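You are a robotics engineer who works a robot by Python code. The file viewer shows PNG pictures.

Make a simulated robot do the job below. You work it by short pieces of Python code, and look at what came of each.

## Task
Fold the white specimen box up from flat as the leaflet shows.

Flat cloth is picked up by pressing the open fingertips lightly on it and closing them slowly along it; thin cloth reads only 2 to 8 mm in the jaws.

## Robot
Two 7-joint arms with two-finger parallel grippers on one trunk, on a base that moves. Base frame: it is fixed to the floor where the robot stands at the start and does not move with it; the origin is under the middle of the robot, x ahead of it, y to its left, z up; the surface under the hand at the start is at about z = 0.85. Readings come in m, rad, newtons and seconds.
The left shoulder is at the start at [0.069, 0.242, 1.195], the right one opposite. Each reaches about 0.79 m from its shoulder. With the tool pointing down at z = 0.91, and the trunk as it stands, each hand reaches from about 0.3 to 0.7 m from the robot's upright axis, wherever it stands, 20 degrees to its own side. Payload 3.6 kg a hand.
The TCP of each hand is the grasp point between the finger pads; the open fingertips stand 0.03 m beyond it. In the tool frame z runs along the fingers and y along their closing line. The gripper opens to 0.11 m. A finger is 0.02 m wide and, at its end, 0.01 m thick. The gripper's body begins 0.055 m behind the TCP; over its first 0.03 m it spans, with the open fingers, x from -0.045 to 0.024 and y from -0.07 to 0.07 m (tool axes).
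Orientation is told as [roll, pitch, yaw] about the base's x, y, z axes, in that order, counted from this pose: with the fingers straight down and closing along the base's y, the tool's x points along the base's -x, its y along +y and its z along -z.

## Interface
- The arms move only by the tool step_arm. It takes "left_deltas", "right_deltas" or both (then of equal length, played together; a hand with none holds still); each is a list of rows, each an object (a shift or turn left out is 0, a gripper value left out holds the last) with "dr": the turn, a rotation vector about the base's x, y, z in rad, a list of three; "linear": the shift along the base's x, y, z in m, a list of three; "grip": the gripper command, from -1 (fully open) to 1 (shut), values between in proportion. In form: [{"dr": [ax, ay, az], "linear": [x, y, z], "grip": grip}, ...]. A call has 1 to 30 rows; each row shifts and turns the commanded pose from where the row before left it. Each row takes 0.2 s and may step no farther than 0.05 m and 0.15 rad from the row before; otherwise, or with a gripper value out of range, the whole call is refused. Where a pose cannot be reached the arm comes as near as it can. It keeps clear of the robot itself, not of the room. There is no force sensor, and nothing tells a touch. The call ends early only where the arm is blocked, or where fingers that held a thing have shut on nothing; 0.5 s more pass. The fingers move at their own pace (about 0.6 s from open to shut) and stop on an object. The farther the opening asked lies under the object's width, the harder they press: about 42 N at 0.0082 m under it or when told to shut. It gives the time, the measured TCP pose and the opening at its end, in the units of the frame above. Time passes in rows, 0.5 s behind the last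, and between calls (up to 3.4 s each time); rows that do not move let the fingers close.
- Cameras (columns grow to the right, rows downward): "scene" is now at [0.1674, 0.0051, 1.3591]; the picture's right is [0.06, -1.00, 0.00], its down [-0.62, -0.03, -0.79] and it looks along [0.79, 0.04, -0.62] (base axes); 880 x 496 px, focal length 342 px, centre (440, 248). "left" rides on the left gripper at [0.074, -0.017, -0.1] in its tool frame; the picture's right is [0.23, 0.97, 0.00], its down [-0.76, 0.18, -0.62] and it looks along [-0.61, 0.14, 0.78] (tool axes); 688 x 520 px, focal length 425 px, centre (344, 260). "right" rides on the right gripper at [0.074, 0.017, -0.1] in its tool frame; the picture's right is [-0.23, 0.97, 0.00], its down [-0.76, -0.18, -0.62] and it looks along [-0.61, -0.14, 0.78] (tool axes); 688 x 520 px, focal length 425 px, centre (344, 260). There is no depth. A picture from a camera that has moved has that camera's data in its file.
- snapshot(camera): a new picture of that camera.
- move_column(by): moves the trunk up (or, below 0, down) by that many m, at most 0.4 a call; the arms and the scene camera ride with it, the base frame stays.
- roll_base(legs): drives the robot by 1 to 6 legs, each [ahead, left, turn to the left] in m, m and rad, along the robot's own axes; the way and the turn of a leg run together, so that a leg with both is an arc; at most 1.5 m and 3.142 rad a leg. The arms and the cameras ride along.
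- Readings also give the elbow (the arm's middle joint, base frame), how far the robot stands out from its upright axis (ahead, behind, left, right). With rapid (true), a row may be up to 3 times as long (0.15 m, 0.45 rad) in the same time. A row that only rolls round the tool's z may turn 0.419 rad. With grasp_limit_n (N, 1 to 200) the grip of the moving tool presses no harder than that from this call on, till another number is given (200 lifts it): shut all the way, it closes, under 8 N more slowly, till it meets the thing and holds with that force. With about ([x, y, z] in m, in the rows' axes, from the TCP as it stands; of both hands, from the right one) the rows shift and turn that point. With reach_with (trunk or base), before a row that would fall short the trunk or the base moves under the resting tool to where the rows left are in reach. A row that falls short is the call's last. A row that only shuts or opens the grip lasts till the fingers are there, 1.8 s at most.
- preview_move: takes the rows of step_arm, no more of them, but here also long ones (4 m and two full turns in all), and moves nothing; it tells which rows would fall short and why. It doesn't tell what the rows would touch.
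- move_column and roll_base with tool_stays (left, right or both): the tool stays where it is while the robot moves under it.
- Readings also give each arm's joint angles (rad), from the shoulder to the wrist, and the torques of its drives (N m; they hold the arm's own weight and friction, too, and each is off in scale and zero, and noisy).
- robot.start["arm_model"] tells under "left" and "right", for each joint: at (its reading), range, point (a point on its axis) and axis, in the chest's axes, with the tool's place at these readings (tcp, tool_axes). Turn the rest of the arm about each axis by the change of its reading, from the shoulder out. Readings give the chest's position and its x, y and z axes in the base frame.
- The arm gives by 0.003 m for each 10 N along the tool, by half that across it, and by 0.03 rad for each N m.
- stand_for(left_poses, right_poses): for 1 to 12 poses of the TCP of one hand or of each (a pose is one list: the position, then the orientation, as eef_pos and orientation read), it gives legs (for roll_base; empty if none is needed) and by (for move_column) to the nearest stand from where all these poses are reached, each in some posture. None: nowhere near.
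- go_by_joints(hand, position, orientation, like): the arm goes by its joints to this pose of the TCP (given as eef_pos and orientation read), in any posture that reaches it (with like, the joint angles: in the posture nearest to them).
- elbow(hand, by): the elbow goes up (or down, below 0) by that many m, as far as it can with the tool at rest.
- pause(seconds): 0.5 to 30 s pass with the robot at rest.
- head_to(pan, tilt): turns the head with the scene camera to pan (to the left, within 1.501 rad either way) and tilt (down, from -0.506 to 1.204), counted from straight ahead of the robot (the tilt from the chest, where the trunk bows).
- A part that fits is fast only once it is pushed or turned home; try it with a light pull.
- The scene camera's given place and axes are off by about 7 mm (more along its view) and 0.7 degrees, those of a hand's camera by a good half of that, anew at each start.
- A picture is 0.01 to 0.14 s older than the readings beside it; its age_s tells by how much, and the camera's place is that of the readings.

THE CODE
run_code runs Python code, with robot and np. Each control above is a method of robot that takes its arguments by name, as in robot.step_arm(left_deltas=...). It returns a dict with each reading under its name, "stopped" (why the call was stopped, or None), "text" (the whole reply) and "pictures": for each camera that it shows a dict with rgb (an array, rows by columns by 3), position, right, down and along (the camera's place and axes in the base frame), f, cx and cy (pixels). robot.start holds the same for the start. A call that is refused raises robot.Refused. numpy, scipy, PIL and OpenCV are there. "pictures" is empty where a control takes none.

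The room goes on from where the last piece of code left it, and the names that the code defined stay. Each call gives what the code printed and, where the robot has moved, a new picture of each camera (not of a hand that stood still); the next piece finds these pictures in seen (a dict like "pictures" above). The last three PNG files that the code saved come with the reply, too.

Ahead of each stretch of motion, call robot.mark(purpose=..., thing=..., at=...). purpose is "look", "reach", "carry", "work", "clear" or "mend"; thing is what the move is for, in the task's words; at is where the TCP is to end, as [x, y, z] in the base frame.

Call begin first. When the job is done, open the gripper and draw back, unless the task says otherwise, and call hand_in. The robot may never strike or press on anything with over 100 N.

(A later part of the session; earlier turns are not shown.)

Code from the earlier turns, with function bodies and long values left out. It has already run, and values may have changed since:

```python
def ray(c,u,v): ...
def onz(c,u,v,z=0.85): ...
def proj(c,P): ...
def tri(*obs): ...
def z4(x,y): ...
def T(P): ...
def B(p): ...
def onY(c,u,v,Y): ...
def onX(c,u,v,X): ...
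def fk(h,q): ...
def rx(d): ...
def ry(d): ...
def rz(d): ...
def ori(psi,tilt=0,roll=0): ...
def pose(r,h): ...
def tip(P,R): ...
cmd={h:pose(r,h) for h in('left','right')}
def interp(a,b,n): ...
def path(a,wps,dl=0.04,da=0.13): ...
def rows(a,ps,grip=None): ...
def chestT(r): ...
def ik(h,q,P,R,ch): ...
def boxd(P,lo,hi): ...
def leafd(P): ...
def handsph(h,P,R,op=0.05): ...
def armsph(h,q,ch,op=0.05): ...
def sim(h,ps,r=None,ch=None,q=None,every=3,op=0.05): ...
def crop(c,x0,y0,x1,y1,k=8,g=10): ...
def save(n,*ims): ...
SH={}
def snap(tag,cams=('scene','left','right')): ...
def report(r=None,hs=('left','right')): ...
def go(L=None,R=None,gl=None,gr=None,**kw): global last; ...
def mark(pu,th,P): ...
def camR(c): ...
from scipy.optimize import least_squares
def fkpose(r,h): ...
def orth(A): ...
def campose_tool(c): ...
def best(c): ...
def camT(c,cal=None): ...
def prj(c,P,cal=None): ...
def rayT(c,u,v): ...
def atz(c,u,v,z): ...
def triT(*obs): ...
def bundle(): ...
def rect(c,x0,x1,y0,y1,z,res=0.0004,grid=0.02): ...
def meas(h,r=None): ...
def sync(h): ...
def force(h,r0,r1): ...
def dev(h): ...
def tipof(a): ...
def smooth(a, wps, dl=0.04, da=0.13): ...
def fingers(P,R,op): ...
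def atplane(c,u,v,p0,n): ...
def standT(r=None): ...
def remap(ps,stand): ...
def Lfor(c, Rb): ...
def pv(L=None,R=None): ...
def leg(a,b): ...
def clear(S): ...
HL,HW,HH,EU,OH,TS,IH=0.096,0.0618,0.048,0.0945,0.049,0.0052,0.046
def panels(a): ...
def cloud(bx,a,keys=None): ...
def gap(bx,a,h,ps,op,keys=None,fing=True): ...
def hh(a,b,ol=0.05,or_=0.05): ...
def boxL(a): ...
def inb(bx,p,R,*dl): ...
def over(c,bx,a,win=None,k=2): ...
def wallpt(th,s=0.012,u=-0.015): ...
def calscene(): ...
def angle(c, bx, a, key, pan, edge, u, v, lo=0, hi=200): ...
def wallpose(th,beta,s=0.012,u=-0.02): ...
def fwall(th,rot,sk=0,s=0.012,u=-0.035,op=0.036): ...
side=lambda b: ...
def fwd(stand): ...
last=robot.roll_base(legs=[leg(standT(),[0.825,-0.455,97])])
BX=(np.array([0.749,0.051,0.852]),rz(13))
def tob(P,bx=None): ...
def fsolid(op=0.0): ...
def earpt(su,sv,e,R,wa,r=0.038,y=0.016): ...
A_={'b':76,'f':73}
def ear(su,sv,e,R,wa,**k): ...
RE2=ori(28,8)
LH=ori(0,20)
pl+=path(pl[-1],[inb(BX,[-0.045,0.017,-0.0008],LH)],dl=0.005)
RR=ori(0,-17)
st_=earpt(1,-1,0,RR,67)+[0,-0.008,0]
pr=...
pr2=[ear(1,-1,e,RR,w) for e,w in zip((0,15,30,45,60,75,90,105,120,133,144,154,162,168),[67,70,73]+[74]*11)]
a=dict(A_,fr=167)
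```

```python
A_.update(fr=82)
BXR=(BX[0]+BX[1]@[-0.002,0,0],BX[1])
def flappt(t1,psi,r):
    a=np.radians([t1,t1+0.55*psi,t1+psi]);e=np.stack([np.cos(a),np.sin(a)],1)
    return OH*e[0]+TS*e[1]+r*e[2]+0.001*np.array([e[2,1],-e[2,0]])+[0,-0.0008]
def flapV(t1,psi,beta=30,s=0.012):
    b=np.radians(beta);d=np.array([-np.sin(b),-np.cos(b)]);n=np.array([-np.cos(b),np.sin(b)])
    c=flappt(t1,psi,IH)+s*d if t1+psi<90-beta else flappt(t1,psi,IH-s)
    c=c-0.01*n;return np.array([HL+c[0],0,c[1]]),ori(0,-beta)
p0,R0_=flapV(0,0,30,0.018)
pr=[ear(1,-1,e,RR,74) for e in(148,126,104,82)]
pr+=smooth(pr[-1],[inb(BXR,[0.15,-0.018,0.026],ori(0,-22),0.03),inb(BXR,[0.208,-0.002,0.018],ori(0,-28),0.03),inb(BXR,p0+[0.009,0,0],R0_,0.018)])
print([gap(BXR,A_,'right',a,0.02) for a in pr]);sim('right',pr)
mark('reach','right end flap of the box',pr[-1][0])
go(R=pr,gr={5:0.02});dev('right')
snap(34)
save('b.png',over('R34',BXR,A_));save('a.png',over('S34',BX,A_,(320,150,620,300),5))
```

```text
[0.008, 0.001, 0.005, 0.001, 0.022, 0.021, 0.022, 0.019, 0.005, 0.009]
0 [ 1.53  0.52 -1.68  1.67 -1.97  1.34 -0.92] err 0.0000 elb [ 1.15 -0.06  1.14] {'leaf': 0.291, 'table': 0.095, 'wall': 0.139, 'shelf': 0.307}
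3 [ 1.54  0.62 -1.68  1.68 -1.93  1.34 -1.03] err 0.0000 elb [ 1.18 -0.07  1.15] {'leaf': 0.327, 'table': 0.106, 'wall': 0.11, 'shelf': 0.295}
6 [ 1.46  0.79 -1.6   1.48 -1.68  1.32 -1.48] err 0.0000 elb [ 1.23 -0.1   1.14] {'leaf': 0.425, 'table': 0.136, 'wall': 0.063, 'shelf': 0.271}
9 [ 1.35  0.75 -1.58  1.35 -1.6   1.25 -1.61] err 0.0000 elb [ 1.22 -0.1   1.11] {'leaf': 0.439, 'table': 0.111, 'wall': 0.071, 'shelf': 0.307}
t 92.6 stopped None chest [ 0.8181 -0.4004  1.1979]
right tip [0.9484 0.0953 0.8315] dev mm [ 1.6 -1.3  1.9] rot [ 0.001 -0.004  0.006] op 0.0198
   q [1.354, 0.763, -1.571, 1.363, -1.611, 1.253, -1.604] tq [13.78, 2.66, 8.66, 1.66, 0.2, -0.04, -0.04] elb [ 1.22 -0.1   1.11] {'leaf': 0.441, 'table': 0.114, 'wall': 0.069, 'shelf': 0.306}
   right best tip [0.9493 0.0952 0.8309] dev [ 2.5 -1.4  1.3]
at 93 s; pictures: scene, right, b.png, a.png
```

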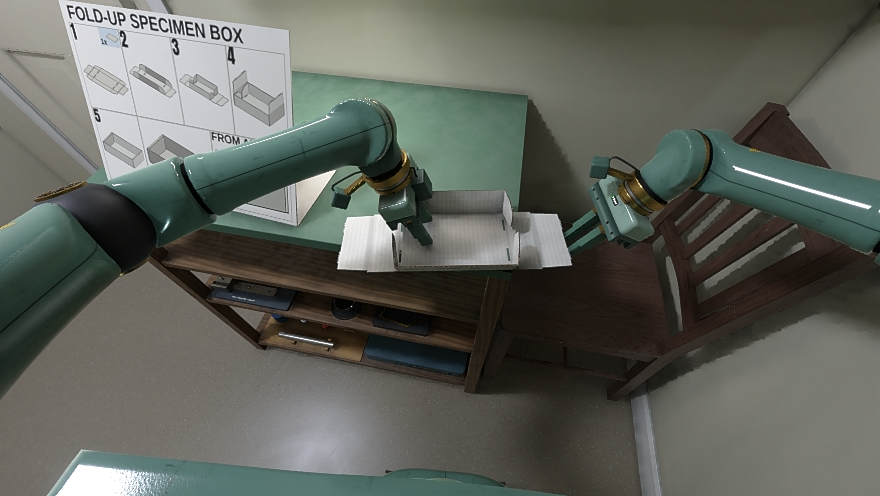

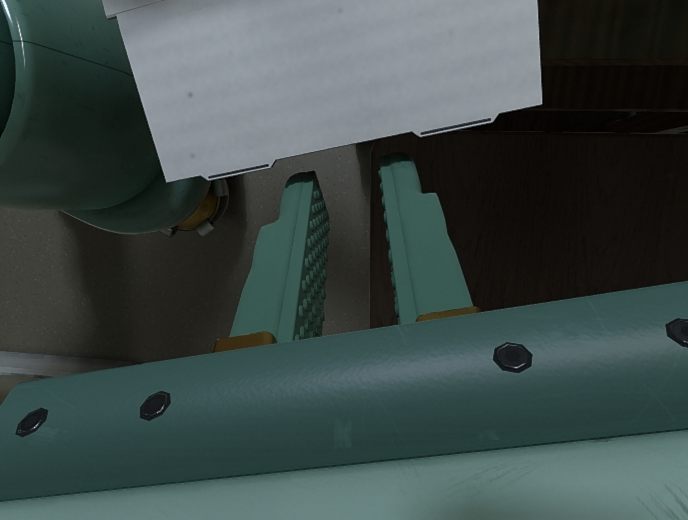

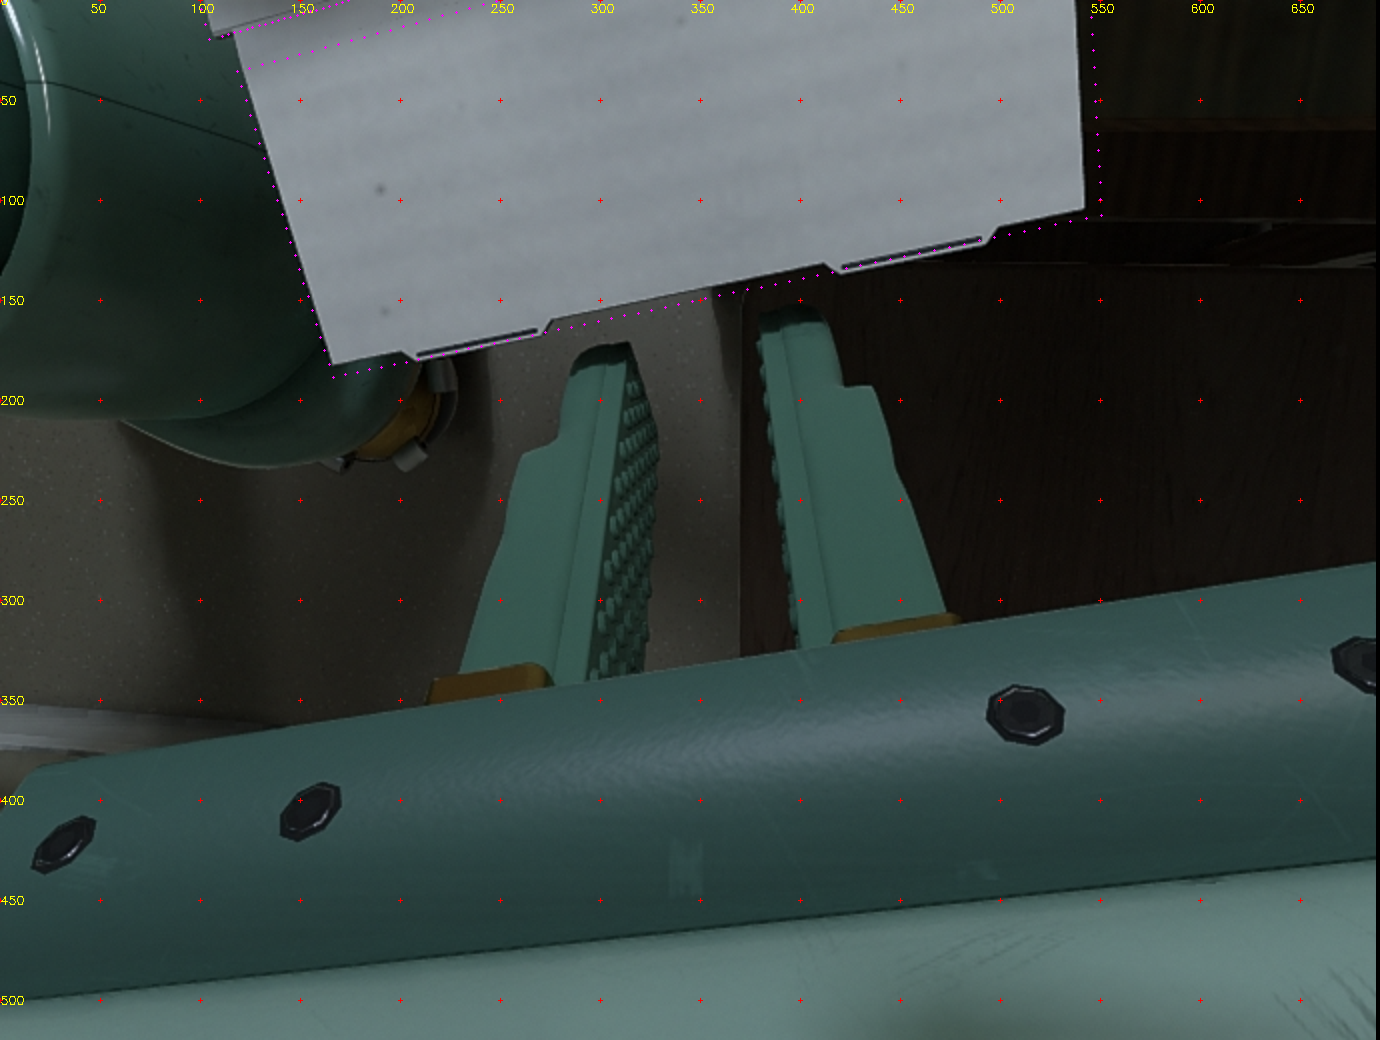

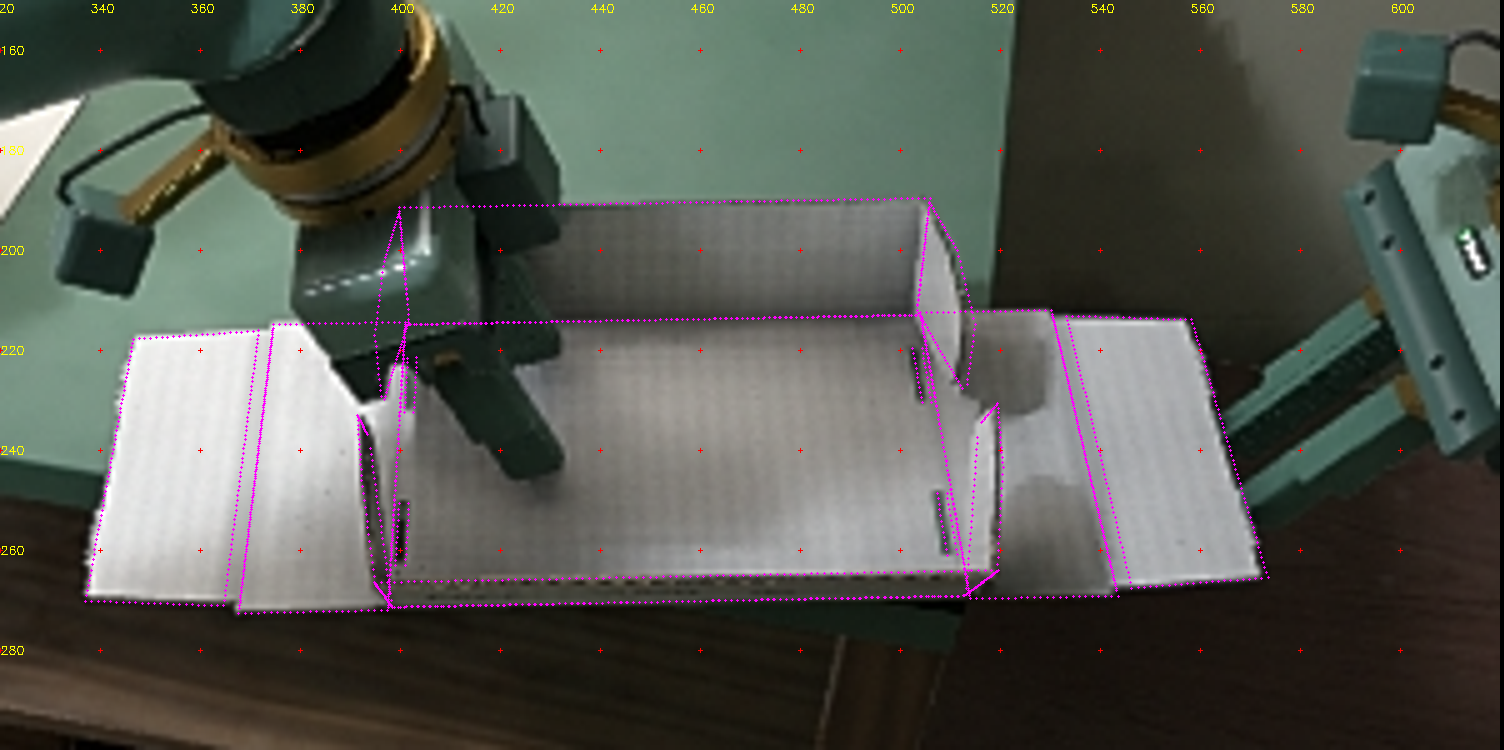

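```python
pr=[]
for t1,psi,s in((0,0,.018),(7,3,.017),(15,6,.016),(24,10,.015),(33,15,.014),(43,20,.013),(53,25,.013),(63,30,.013),(72,34,.013),(80,37,.013),(87,40,.013)):
    p,R=flapV(t1,psi,30,s);p[0]-=0.002*np.cos(np.radians(t1));pr.append(inb(BXR,p,R))
print([hh(cmd['left'],a,0.04,0.02) for a in pr])
mark('work','right end flap of the box',pr[-1][0])
go(R=pr);dev('right')
snap(35)
a=dict(A_,r1=87,r2=22,r3=18,br=88,fr=88)
save('b.png',over('R35',BXR,a,k=1),over('L35',BX,a,k=1));save('a.png',over('S35',BX,a,(420,150,580,290),6),crop(SH['S35'],450,150,560,290,6,1000))
```

```text
[0.201, 0.205, 0.206, 0.206, 0.196, 0.182, 0.166, 0.149, 0.133, 0.12, 0.109]
t 95.2 stopped None chest [ 0.8182 -0.4005  1.1979]
right tip [0.832  0.0713 0.9271] dev mm [0.7 1.3 0.1] rot [ 0.001 -0.001  0.002] op 0.0198
   q [1.522, 0.606, -1.539, 1.553, -1.712, 1.316, -1.201] tq [14.23, 0.5, 10.48, 1.89, 0.17, -0.25, -0.02] elb [ 1.18 -0.07  1.15] {'leaf': 0.327, 'table': 0.134, 'wall': 0.114, 'shelf': 0.247}
   right best tip [0.8318 0.0711 0.9283] dev [0.6 1.1 1.3]
at 95 s; pictures: scene, right, b.png, a.png
```

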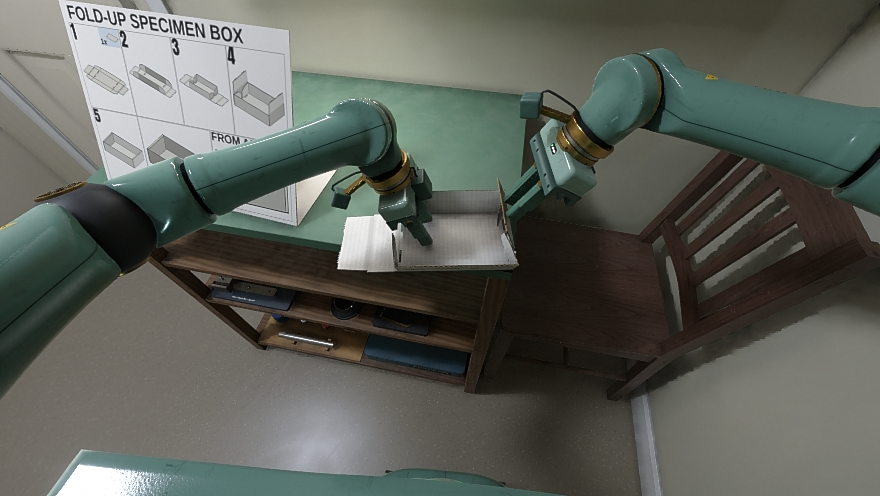

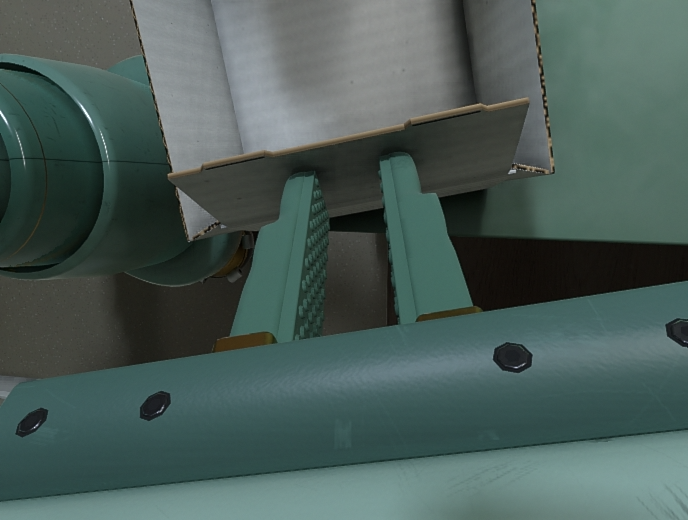

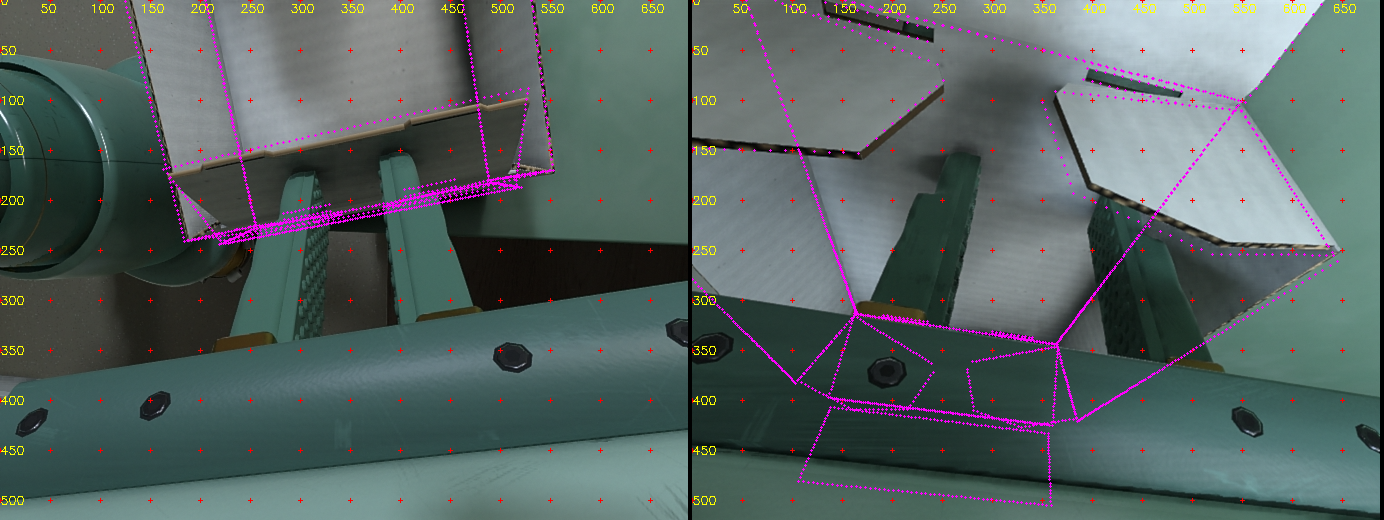

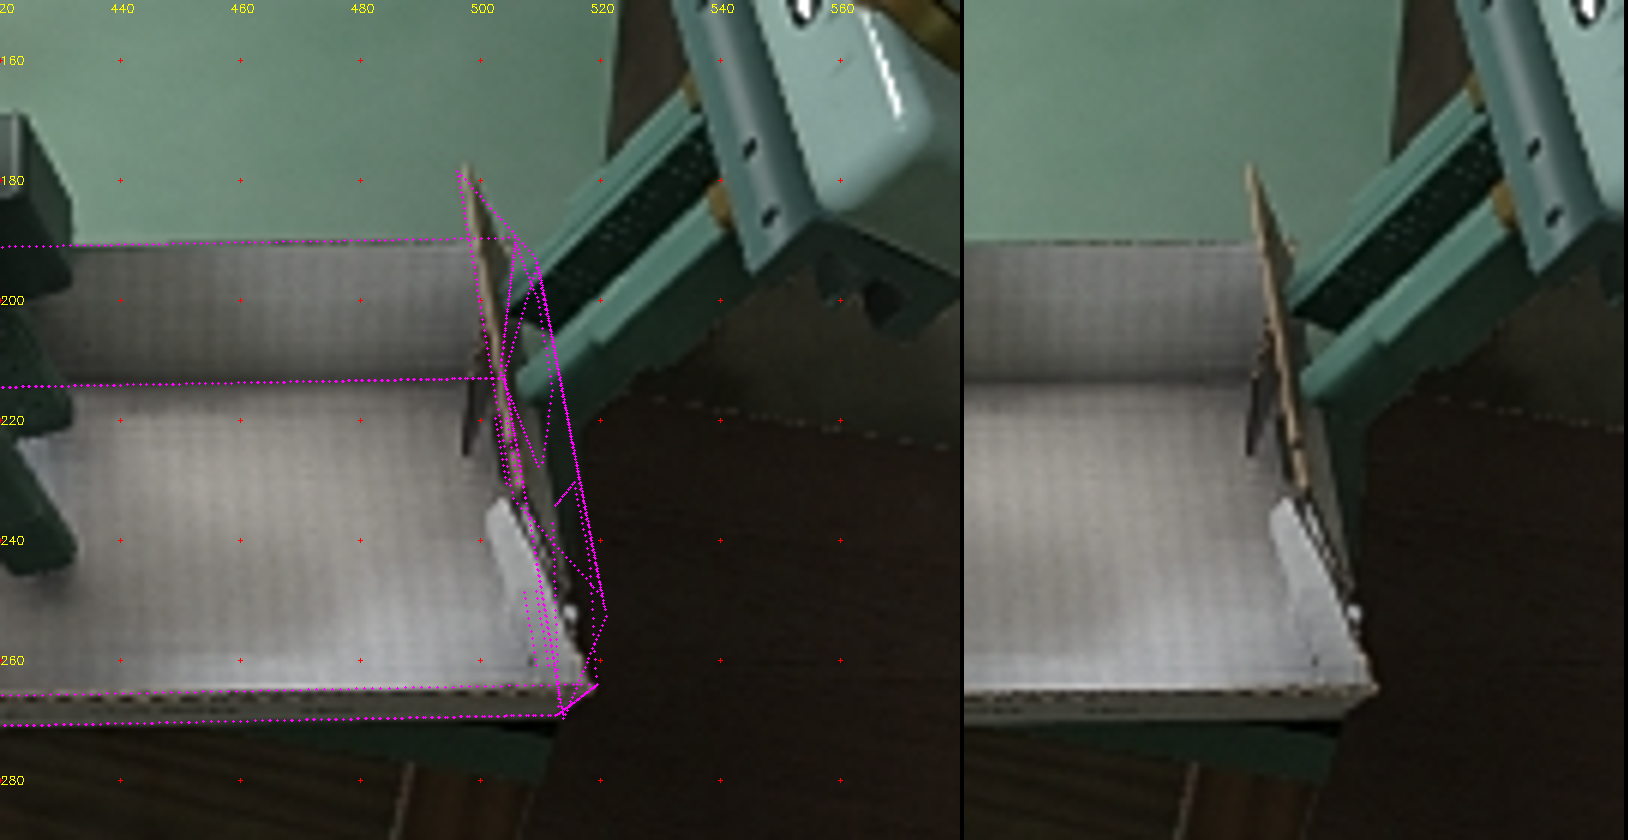

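```python
def fit(bx,a,keys,obs,lines=()):
    def f(x):
        b=dict(a,**dict(zip(keys,x)));Pn=panels(b);res=[]
        for c,pan,i,u,v in obs: res+=list(prj(SH[c],bx[0]+bx[1]@Pn[pan][i])-[u,v])
        for c,pan,e,u,v in lines:
            x0,x1=prj(SH[c],bx[0]+Pn[pan][list(e)]@bx[1].T);d=(x1-x0)/np.linalg.norm(x1-x0);res.append(d[0]*(v-x0[1])-d[1]*(u-x0[0]))
        return np.r_[res,(x-[a.get(k,0) for k in keys])*0.03]
    s=least_squares(f,[float(a.get(k,0)) for k in keys]);print(dict(zip(keys,np.round(s.x,1))),np.round(s.fun,1));return dict(a,**dict(zip(keys,s.x)))
fit(BXR,dict(A_,r1=98,r2=9,r3=8),['r1','r2','r3'],[('R35','r3',3,168,176),('R35','r3',2,528,99),('R35','r1',3,220,228),('R35','r1',2,517,172)])
RP=ori(0,-18)
pr=[inb(BXR,*flapV(t1,psi,b,0.013)) for t1,psi,b in((84,14,29),(68,9,27),(52,5,25))]
pr+=smooth(pr[-1],[inb(BXR,[0.172,0,0.085],ori(0,-23),0.025),inb(BXR,[0.15,0,0.104],ori(0,-21),0.03),inb(BXR,[0.108,0,0.095],RP,0.03),inb(BXR,[0.098,0,0.07],RP,0.02)])
A_.update(r1=50,r2=2,r3=2)
print([gap(BXR,A_,'right',a,0.03) for a in pr])
mark('reach','right ears of the box',inb(BXR,[0.098,0,0.05],RP)[0])
go(R=pr,gr={4:0.042});dev('right')
snap(36)
save('b.png',over('R36',BXR,A_));save('a.png',over('S36',BX,A_,(320,150,620,300),5))
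```

```text
{'r1': np.float64(94.5), 'r2': np.float64(-69.6), 'r3': np.float64(98.2)} [-0.4  0.9  0.1 -1.  -4.   2.2  1.7 -1.2 -0.1 -2.4  2.7]
[0.029, 0.009, 0.001, 0.01, 0.022, 0.033, 0.038, 0.017]
t 97.2 stopped None chest [ 0.8182 -0.4004  1.1979]
right tip [0.8445 0.0702 0.921 ] dev mm [ 1.9 -2.4 -0.9] rot [ 0.001 -0.003 -0.003] op 0.042
   q [1.614, 0.548, -1.641, 1.573, -1.862, 1.431, -1.105] tq [14.78, 0.61, 10.3, 0.95, 0.03, -0.18, -0.03] elb [ 1.16 -0.06  1.17] {'leaf': 0.307, 'table': 0.142, 'wall': 0.131, 'shelf': 0.247}
   right best tip [0.8448 0.0699 0.9215] dev [ 2.2 -2.7 -0.5]
at 97 s; pictures: scene, right, b.png, a.png
```

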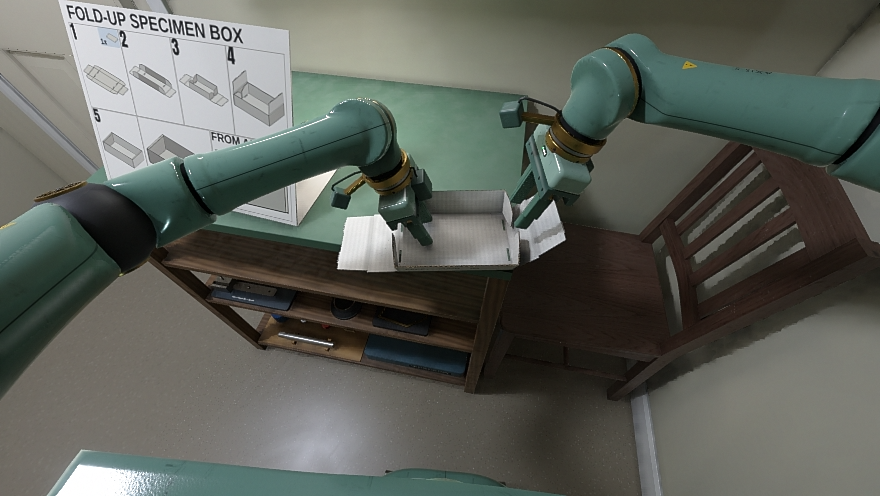

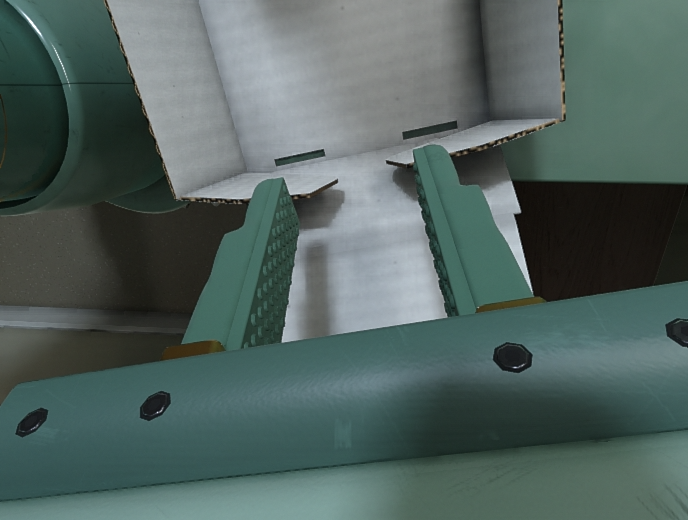

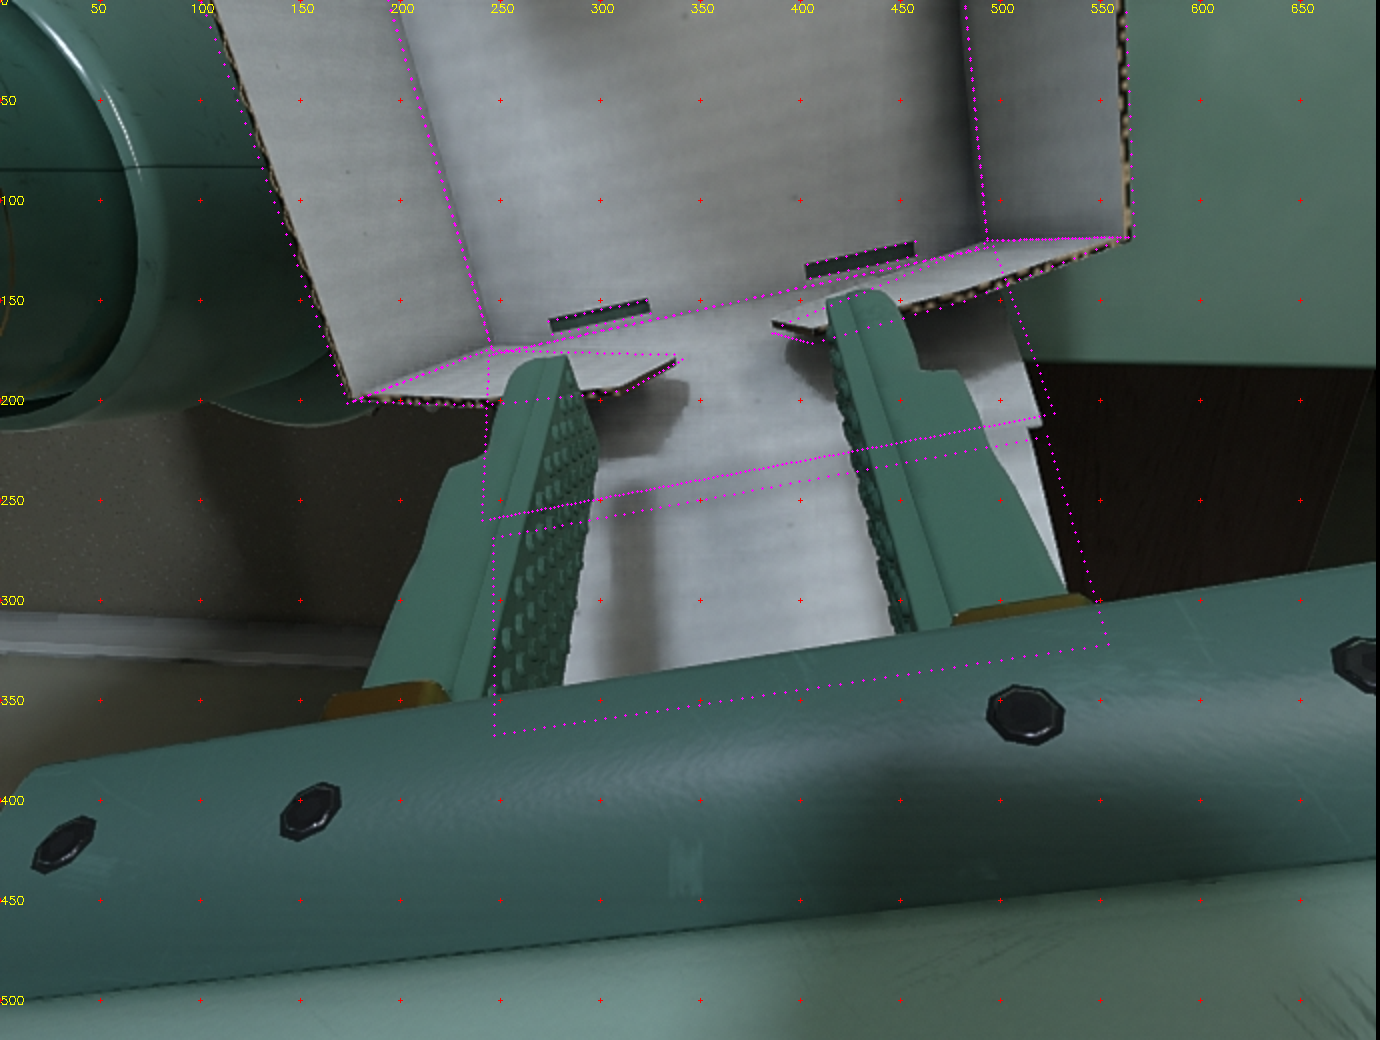

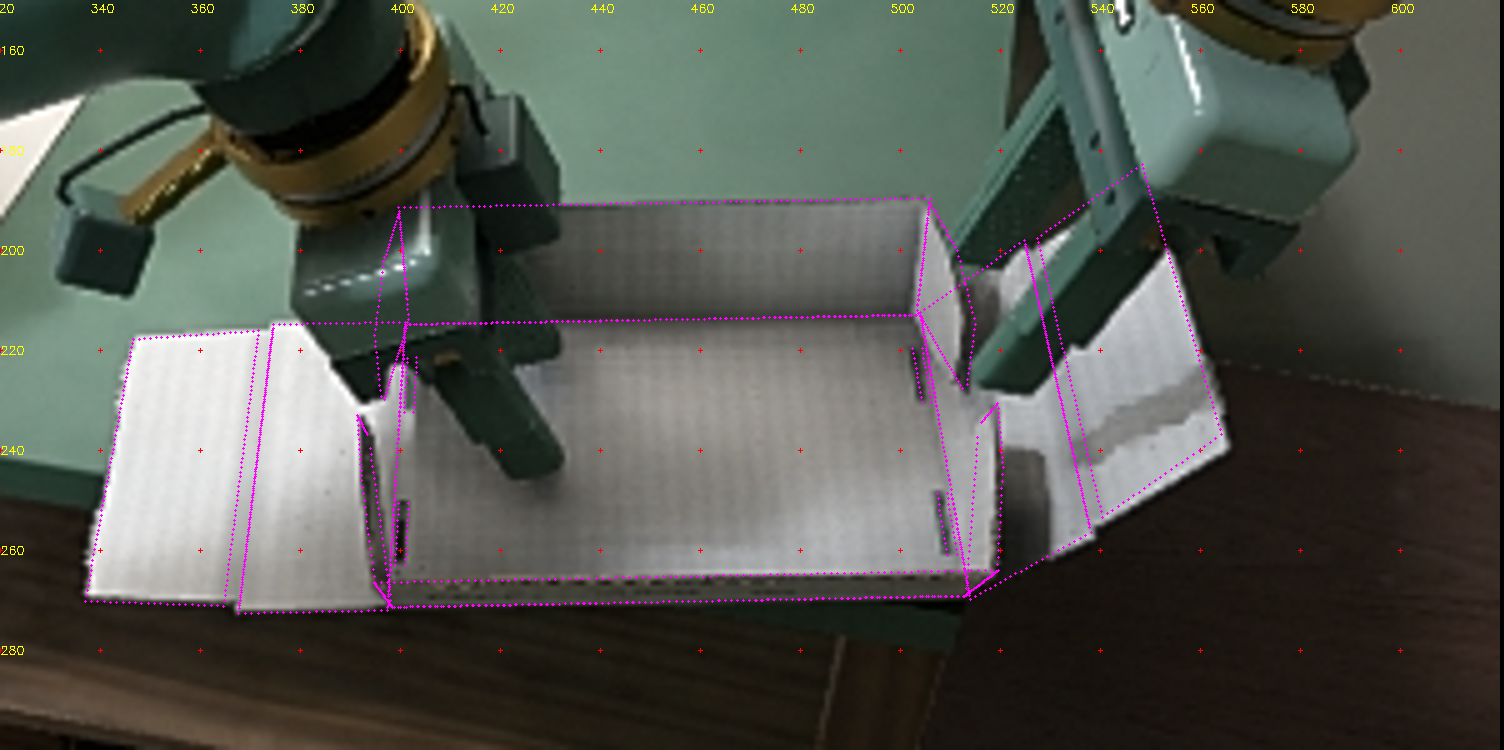

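```python
A_.update(r1=46,f=68,b=73,br=86,fr=83)
RH2=ori(0,-20)
pr=smooth(cmd['right'],[inb(BXR,[0.055,0.004,0.062],RH2,0.03),inb(BXR,[0.036,0.006,0.014],RH2,0.02)])
pr+=path(pr[-1],[inb(BXR,[0.036,0.006,-0.001],RH2)],dl=0.005)
print([gap(BXR,A_,'right',a,0.042,keys=['br','fr','r1','r3','b','f']) for a in pr],[hh(cmd['left'],a,0.04,0.042) for a in pr])
assert min(hh(cmd['left'],a,0.04,0.042) for a in pr)>0.02
mark('reach','hold the box floor down',pr[-1][0])
go(R=pr);dev('right')
def flapVL(t1,psi,beta=30,s=0.012,v=-0.036):
    p,_=flapV(t1,psi,beta,s);return np.array([-p[0],v,p[2]]),ori(0,beta)
p0,R0_=flapVL(0,0,30,0.018)
pl=smooth(cmd['left'],[inb(BX,[-0.05,0.016,0.03],LH,0.025),inb(BX,[-0.085,0.005,0.07],ori(0,22),0.03),inb(BX,[-0.17,-0.03,0.05],ori(0,26)),inb(BX,[-0.211,-0.036,0.014],ori(0,29),0.03),inb(BX,p0+[-0.009,0,0],R0_,0.018)])
print([gap(BX,A_,'left',a,0.04 if i<5 else 0) for i,a in enumerate(pl)]);sim('left',pl)
assert min(clear(handsph('left',*a[:2]))['leaf'] for a in pl)>0.025
mark('reach','left end flap of the box',pl[-1][0])
go(L=pl,gl={1:0},grasp_limit_n=30);dev('left')
snap(37)
save('b.png',over('L37',BX,A_));save('a.png',over('S37',BX,A_,(280,150,600,320),5))
```

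```text
[0.023, 0.035, 0.038, 0.034, 0.026, 0.022, 0.017, 0.012] [0.063, 0.049, 0.039, 0.034, 0.033, 0.032, 0.031, 0.03]
t 99.1 stopped None chest [ 0.8183 -0.4011  1.1981]
right tip [0.7809 0.0643 0.8548] dev mm [-0.  -0.2  3.8] rot [ 0.003 -0.005  0.003] op 0.042
   q [1.475, 0.363, -1.651, 1.403, -1.906, 1.295, -1.047] tq [11.17, -0.04, 5.52, 1.06, -0.19, -0.2, -0.09] elb [ 1.1  -0.05  1.12] {'leaf': 0.249, 'table': 0.071, 'wall': 0.186, 'shelf': 0.298}
   right best tip [0.7813 0.064  0.8555] dev [ 0.4 -0.5  4.5]
[0.019, 0.026, 0.017, 0.019, 0.036, 0.043, 0.029, 0.016, 0.005, 0.009]
0 [ 1.24  0.5  -1.27  1.56  1.79 -1.57 -0.02] err 0.0000 elb [ 0.42 -0.17  1.08] {'leaf': 0.106, 'table': 0.096, 'wall': 0.625, 'shelf': 0.314}
3 [ 1.26  0.73 -1.2   1.79  1.92 -1.59 -0.02] err 0.0000 elb [ 0.36 -0.2   1.1 ] {'leaf': 0.099, 'table': 0.139, 'wall': 0.683, 'shelf': 0.317}
6 [ 1.02  1.04 -1.1   1.9   1.94 -1.4  -0.35] err 0.0000 elb [ 0.3  -0.29  1.09] {'leaf': 0.055, 'table': 0.096, 'wall': 0.714, 'shelf': 0.389}
9 [ 0.9   1.01 -1.09  1.81  1.87 -1.26 -0.51] err 0.0000 elb [ 0.31 -0.3   1.07] {'leaf': 0.031, 'table': 0.042, 'wall': 0.714, 'shelf': 0.425}
t 101.5 stopped None chest [ 0.8183 -0.4004  1.1979]
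left tip [ 0.56   -0.0283  0.8302] dev mm [2.6 2.  0.6] rot [-0.002  0.002 -0.005] op 0.0002
   q [0.908, 1.009, -1.1, 1.812, 1.871, -1.265, -0.508] tq [14.6, 4.72, 9.29, 4.75, 0.21, 0.55, 0.0] elb [ 0.31 -0.3   1.07] {'leaf': 0.031, 'table': 0.042, 'wall': 0.714, 'shelf': 0.424}
   left best tip [ 0.5593 -0.0285  0.8306] dev [1.8 1.8 1. ]
at 102 s; pictures: scene, right, left, b.png, a.png
```

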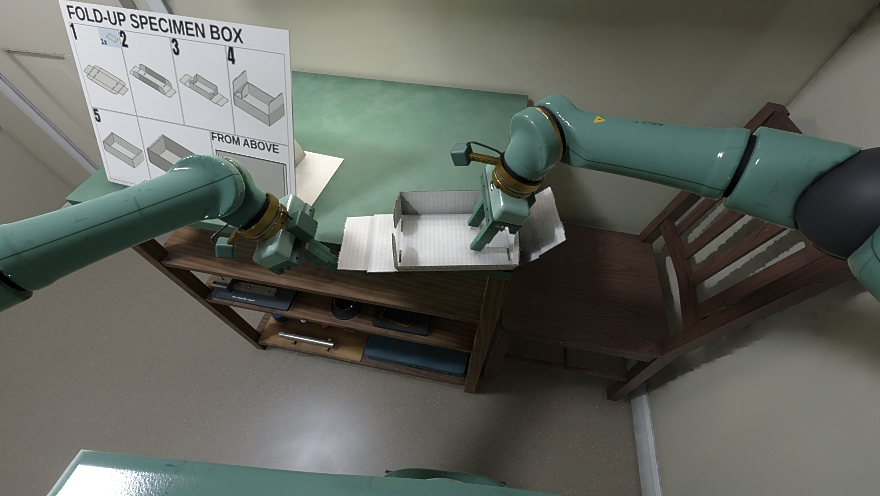

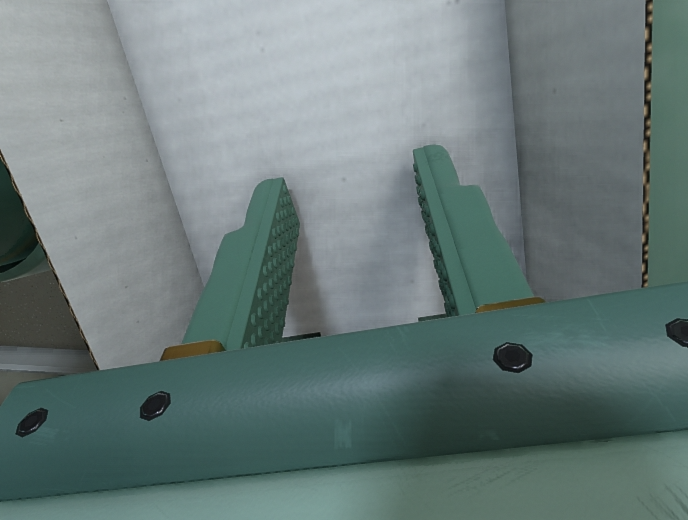

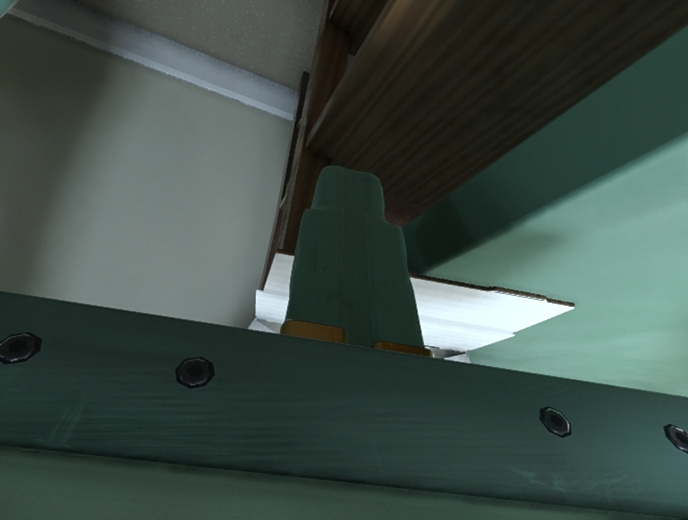

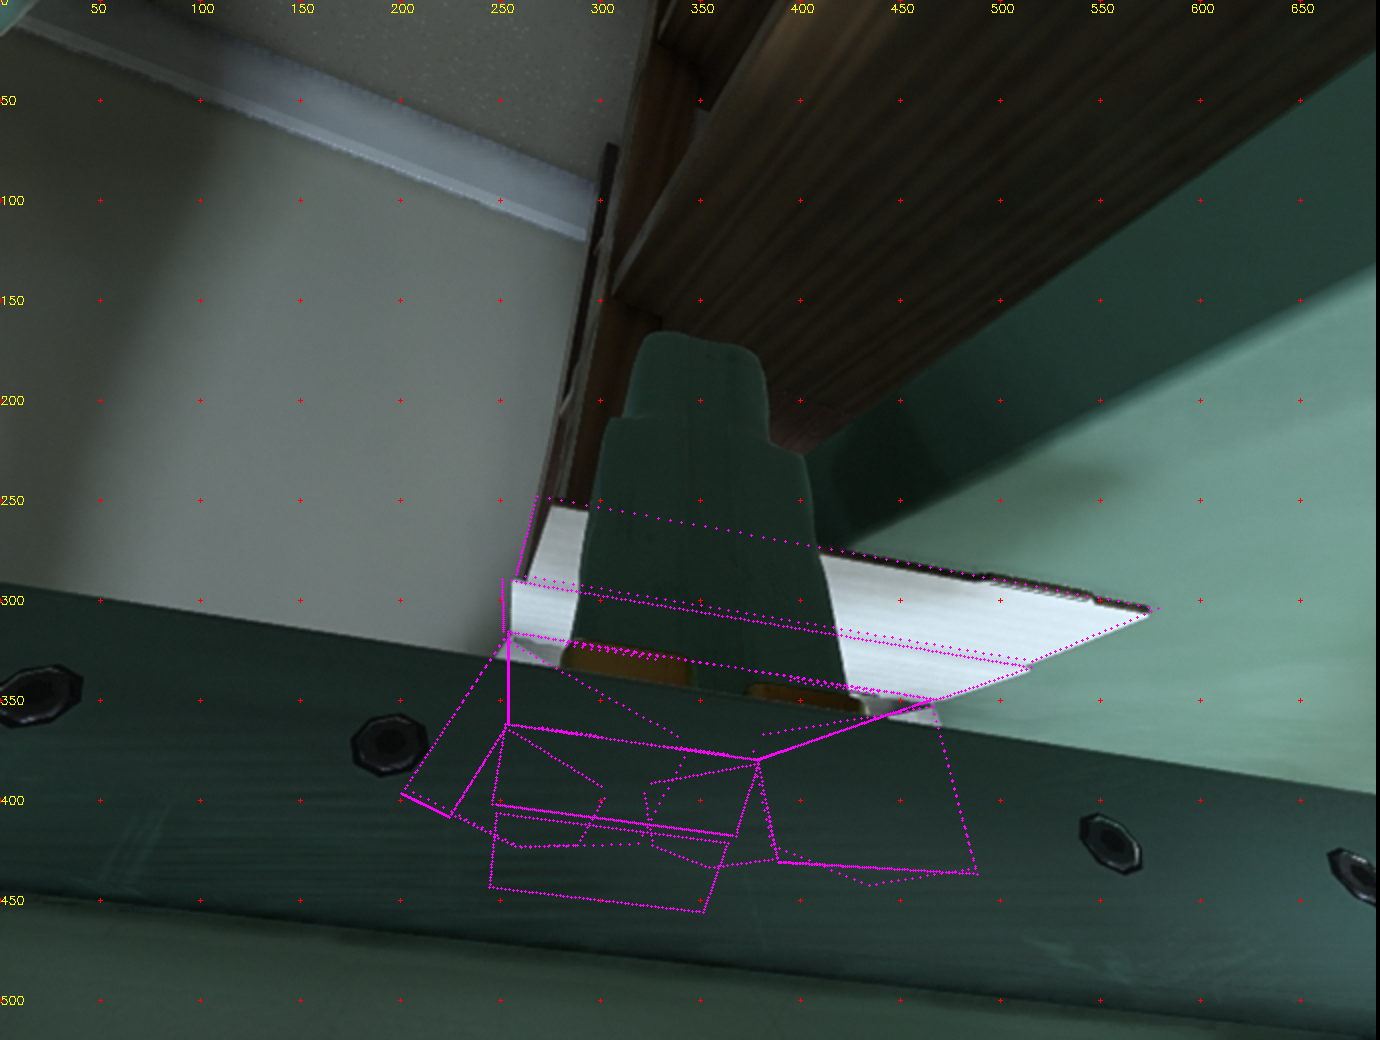

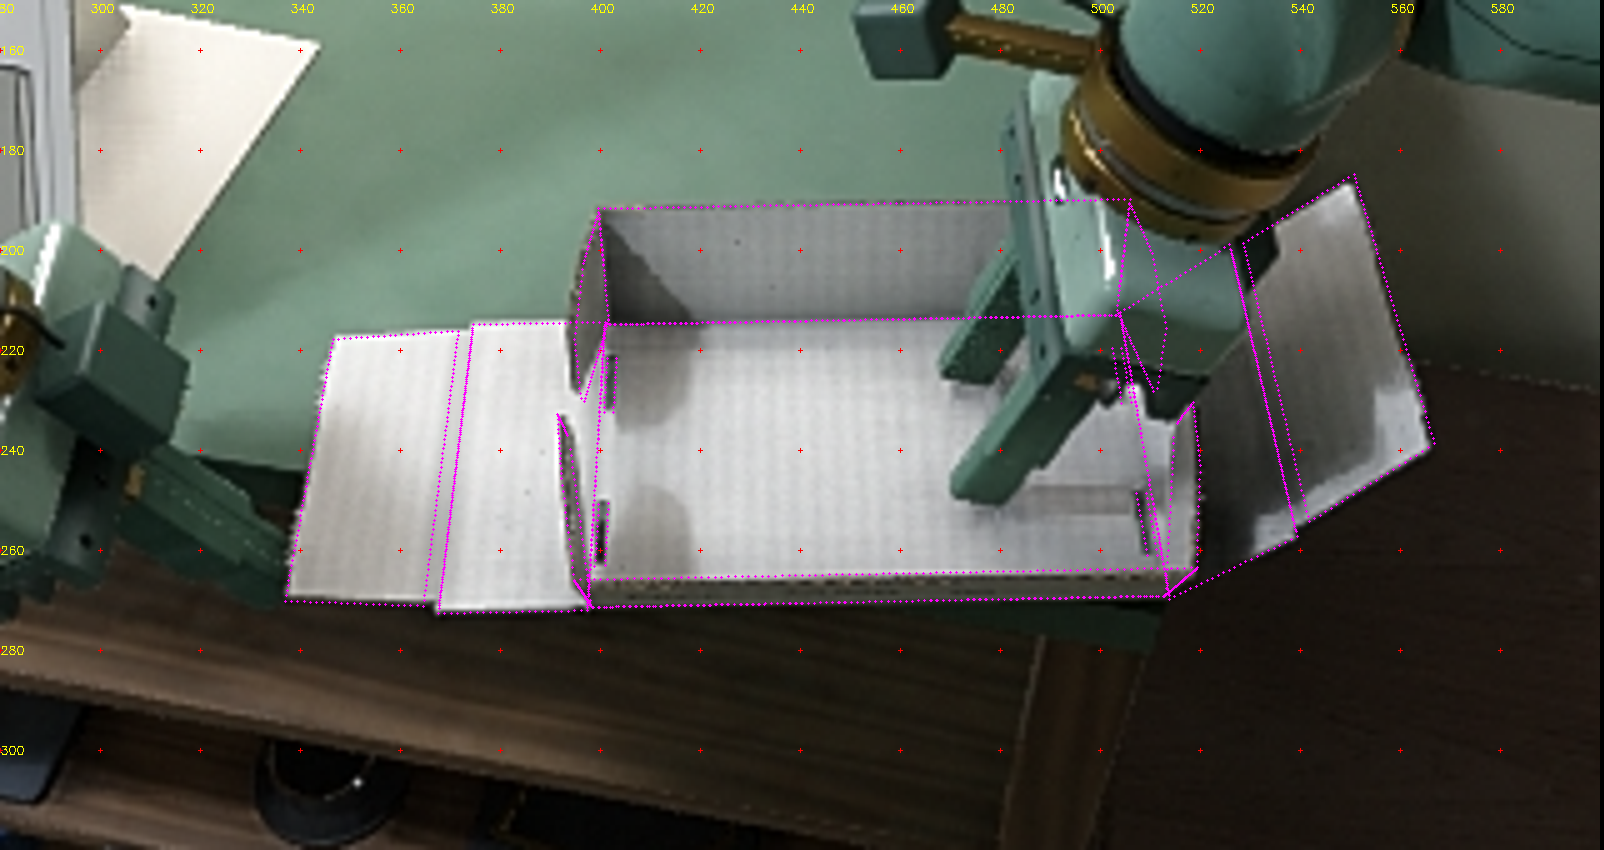

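```python
pl=[inb(BX,*flapVL(t1,psi,30,s)) for t1,psi,s in((0,0,.018),(8,2,.017),(16,4,.016),(26,7,.015),(36,10,.014),(46,13,.013),(56,16,.013),(66,20,.013),(76,24,.013),(85,27,.013),(92,30,.013))]
print([hh(a,cmd['right'],0,0.042) for a in pl])
mark('work','left end flap of the box',pl[-1][0])
go(L=pl);dev('left')
snap(38)
a=dict(A_,l1=97,l2=10,l3=9,bl=105,fl=105)
save('b.png',over('L38',BX,a));save('a.png',over('S38',BX,a,(360,150,490,290),6),crop(SH['S38'],360,150,490,290,6,1000))
```

```text
[0.195, 0.189, 0.182, 0.171, 0.157, 0.143, 0.129, 0.113, 0.096, 0.081, 0.069]
t 104.1 stopped None chest [ 0.8183 -0.4005  1.1979]
left tip [ 0.6772 -0.0054  0.9285] dev mm [ 2.7 -2.1 -0.1] rot [-0.003  0.004 -0.005] op 0.0002
   q [1.19, 0.768, -1.168, 1.936, 1.871, -1.475, 0.007] tq [16.33, 1.49, 9.53, 3.67, 0.17, 0.77, -0.04] elb [ 0.35 -0.22  1.09] {'leaf': 0.13, 'table': 0.14, 'wall': 0.664, 'shelf': 0.347}
   left best tip [ 0.6771 -0.0053  0.9284] dev [ 2.5 -2.1 -0.1]
at 104 s; pictures: scene, left, b.png, a.png
```

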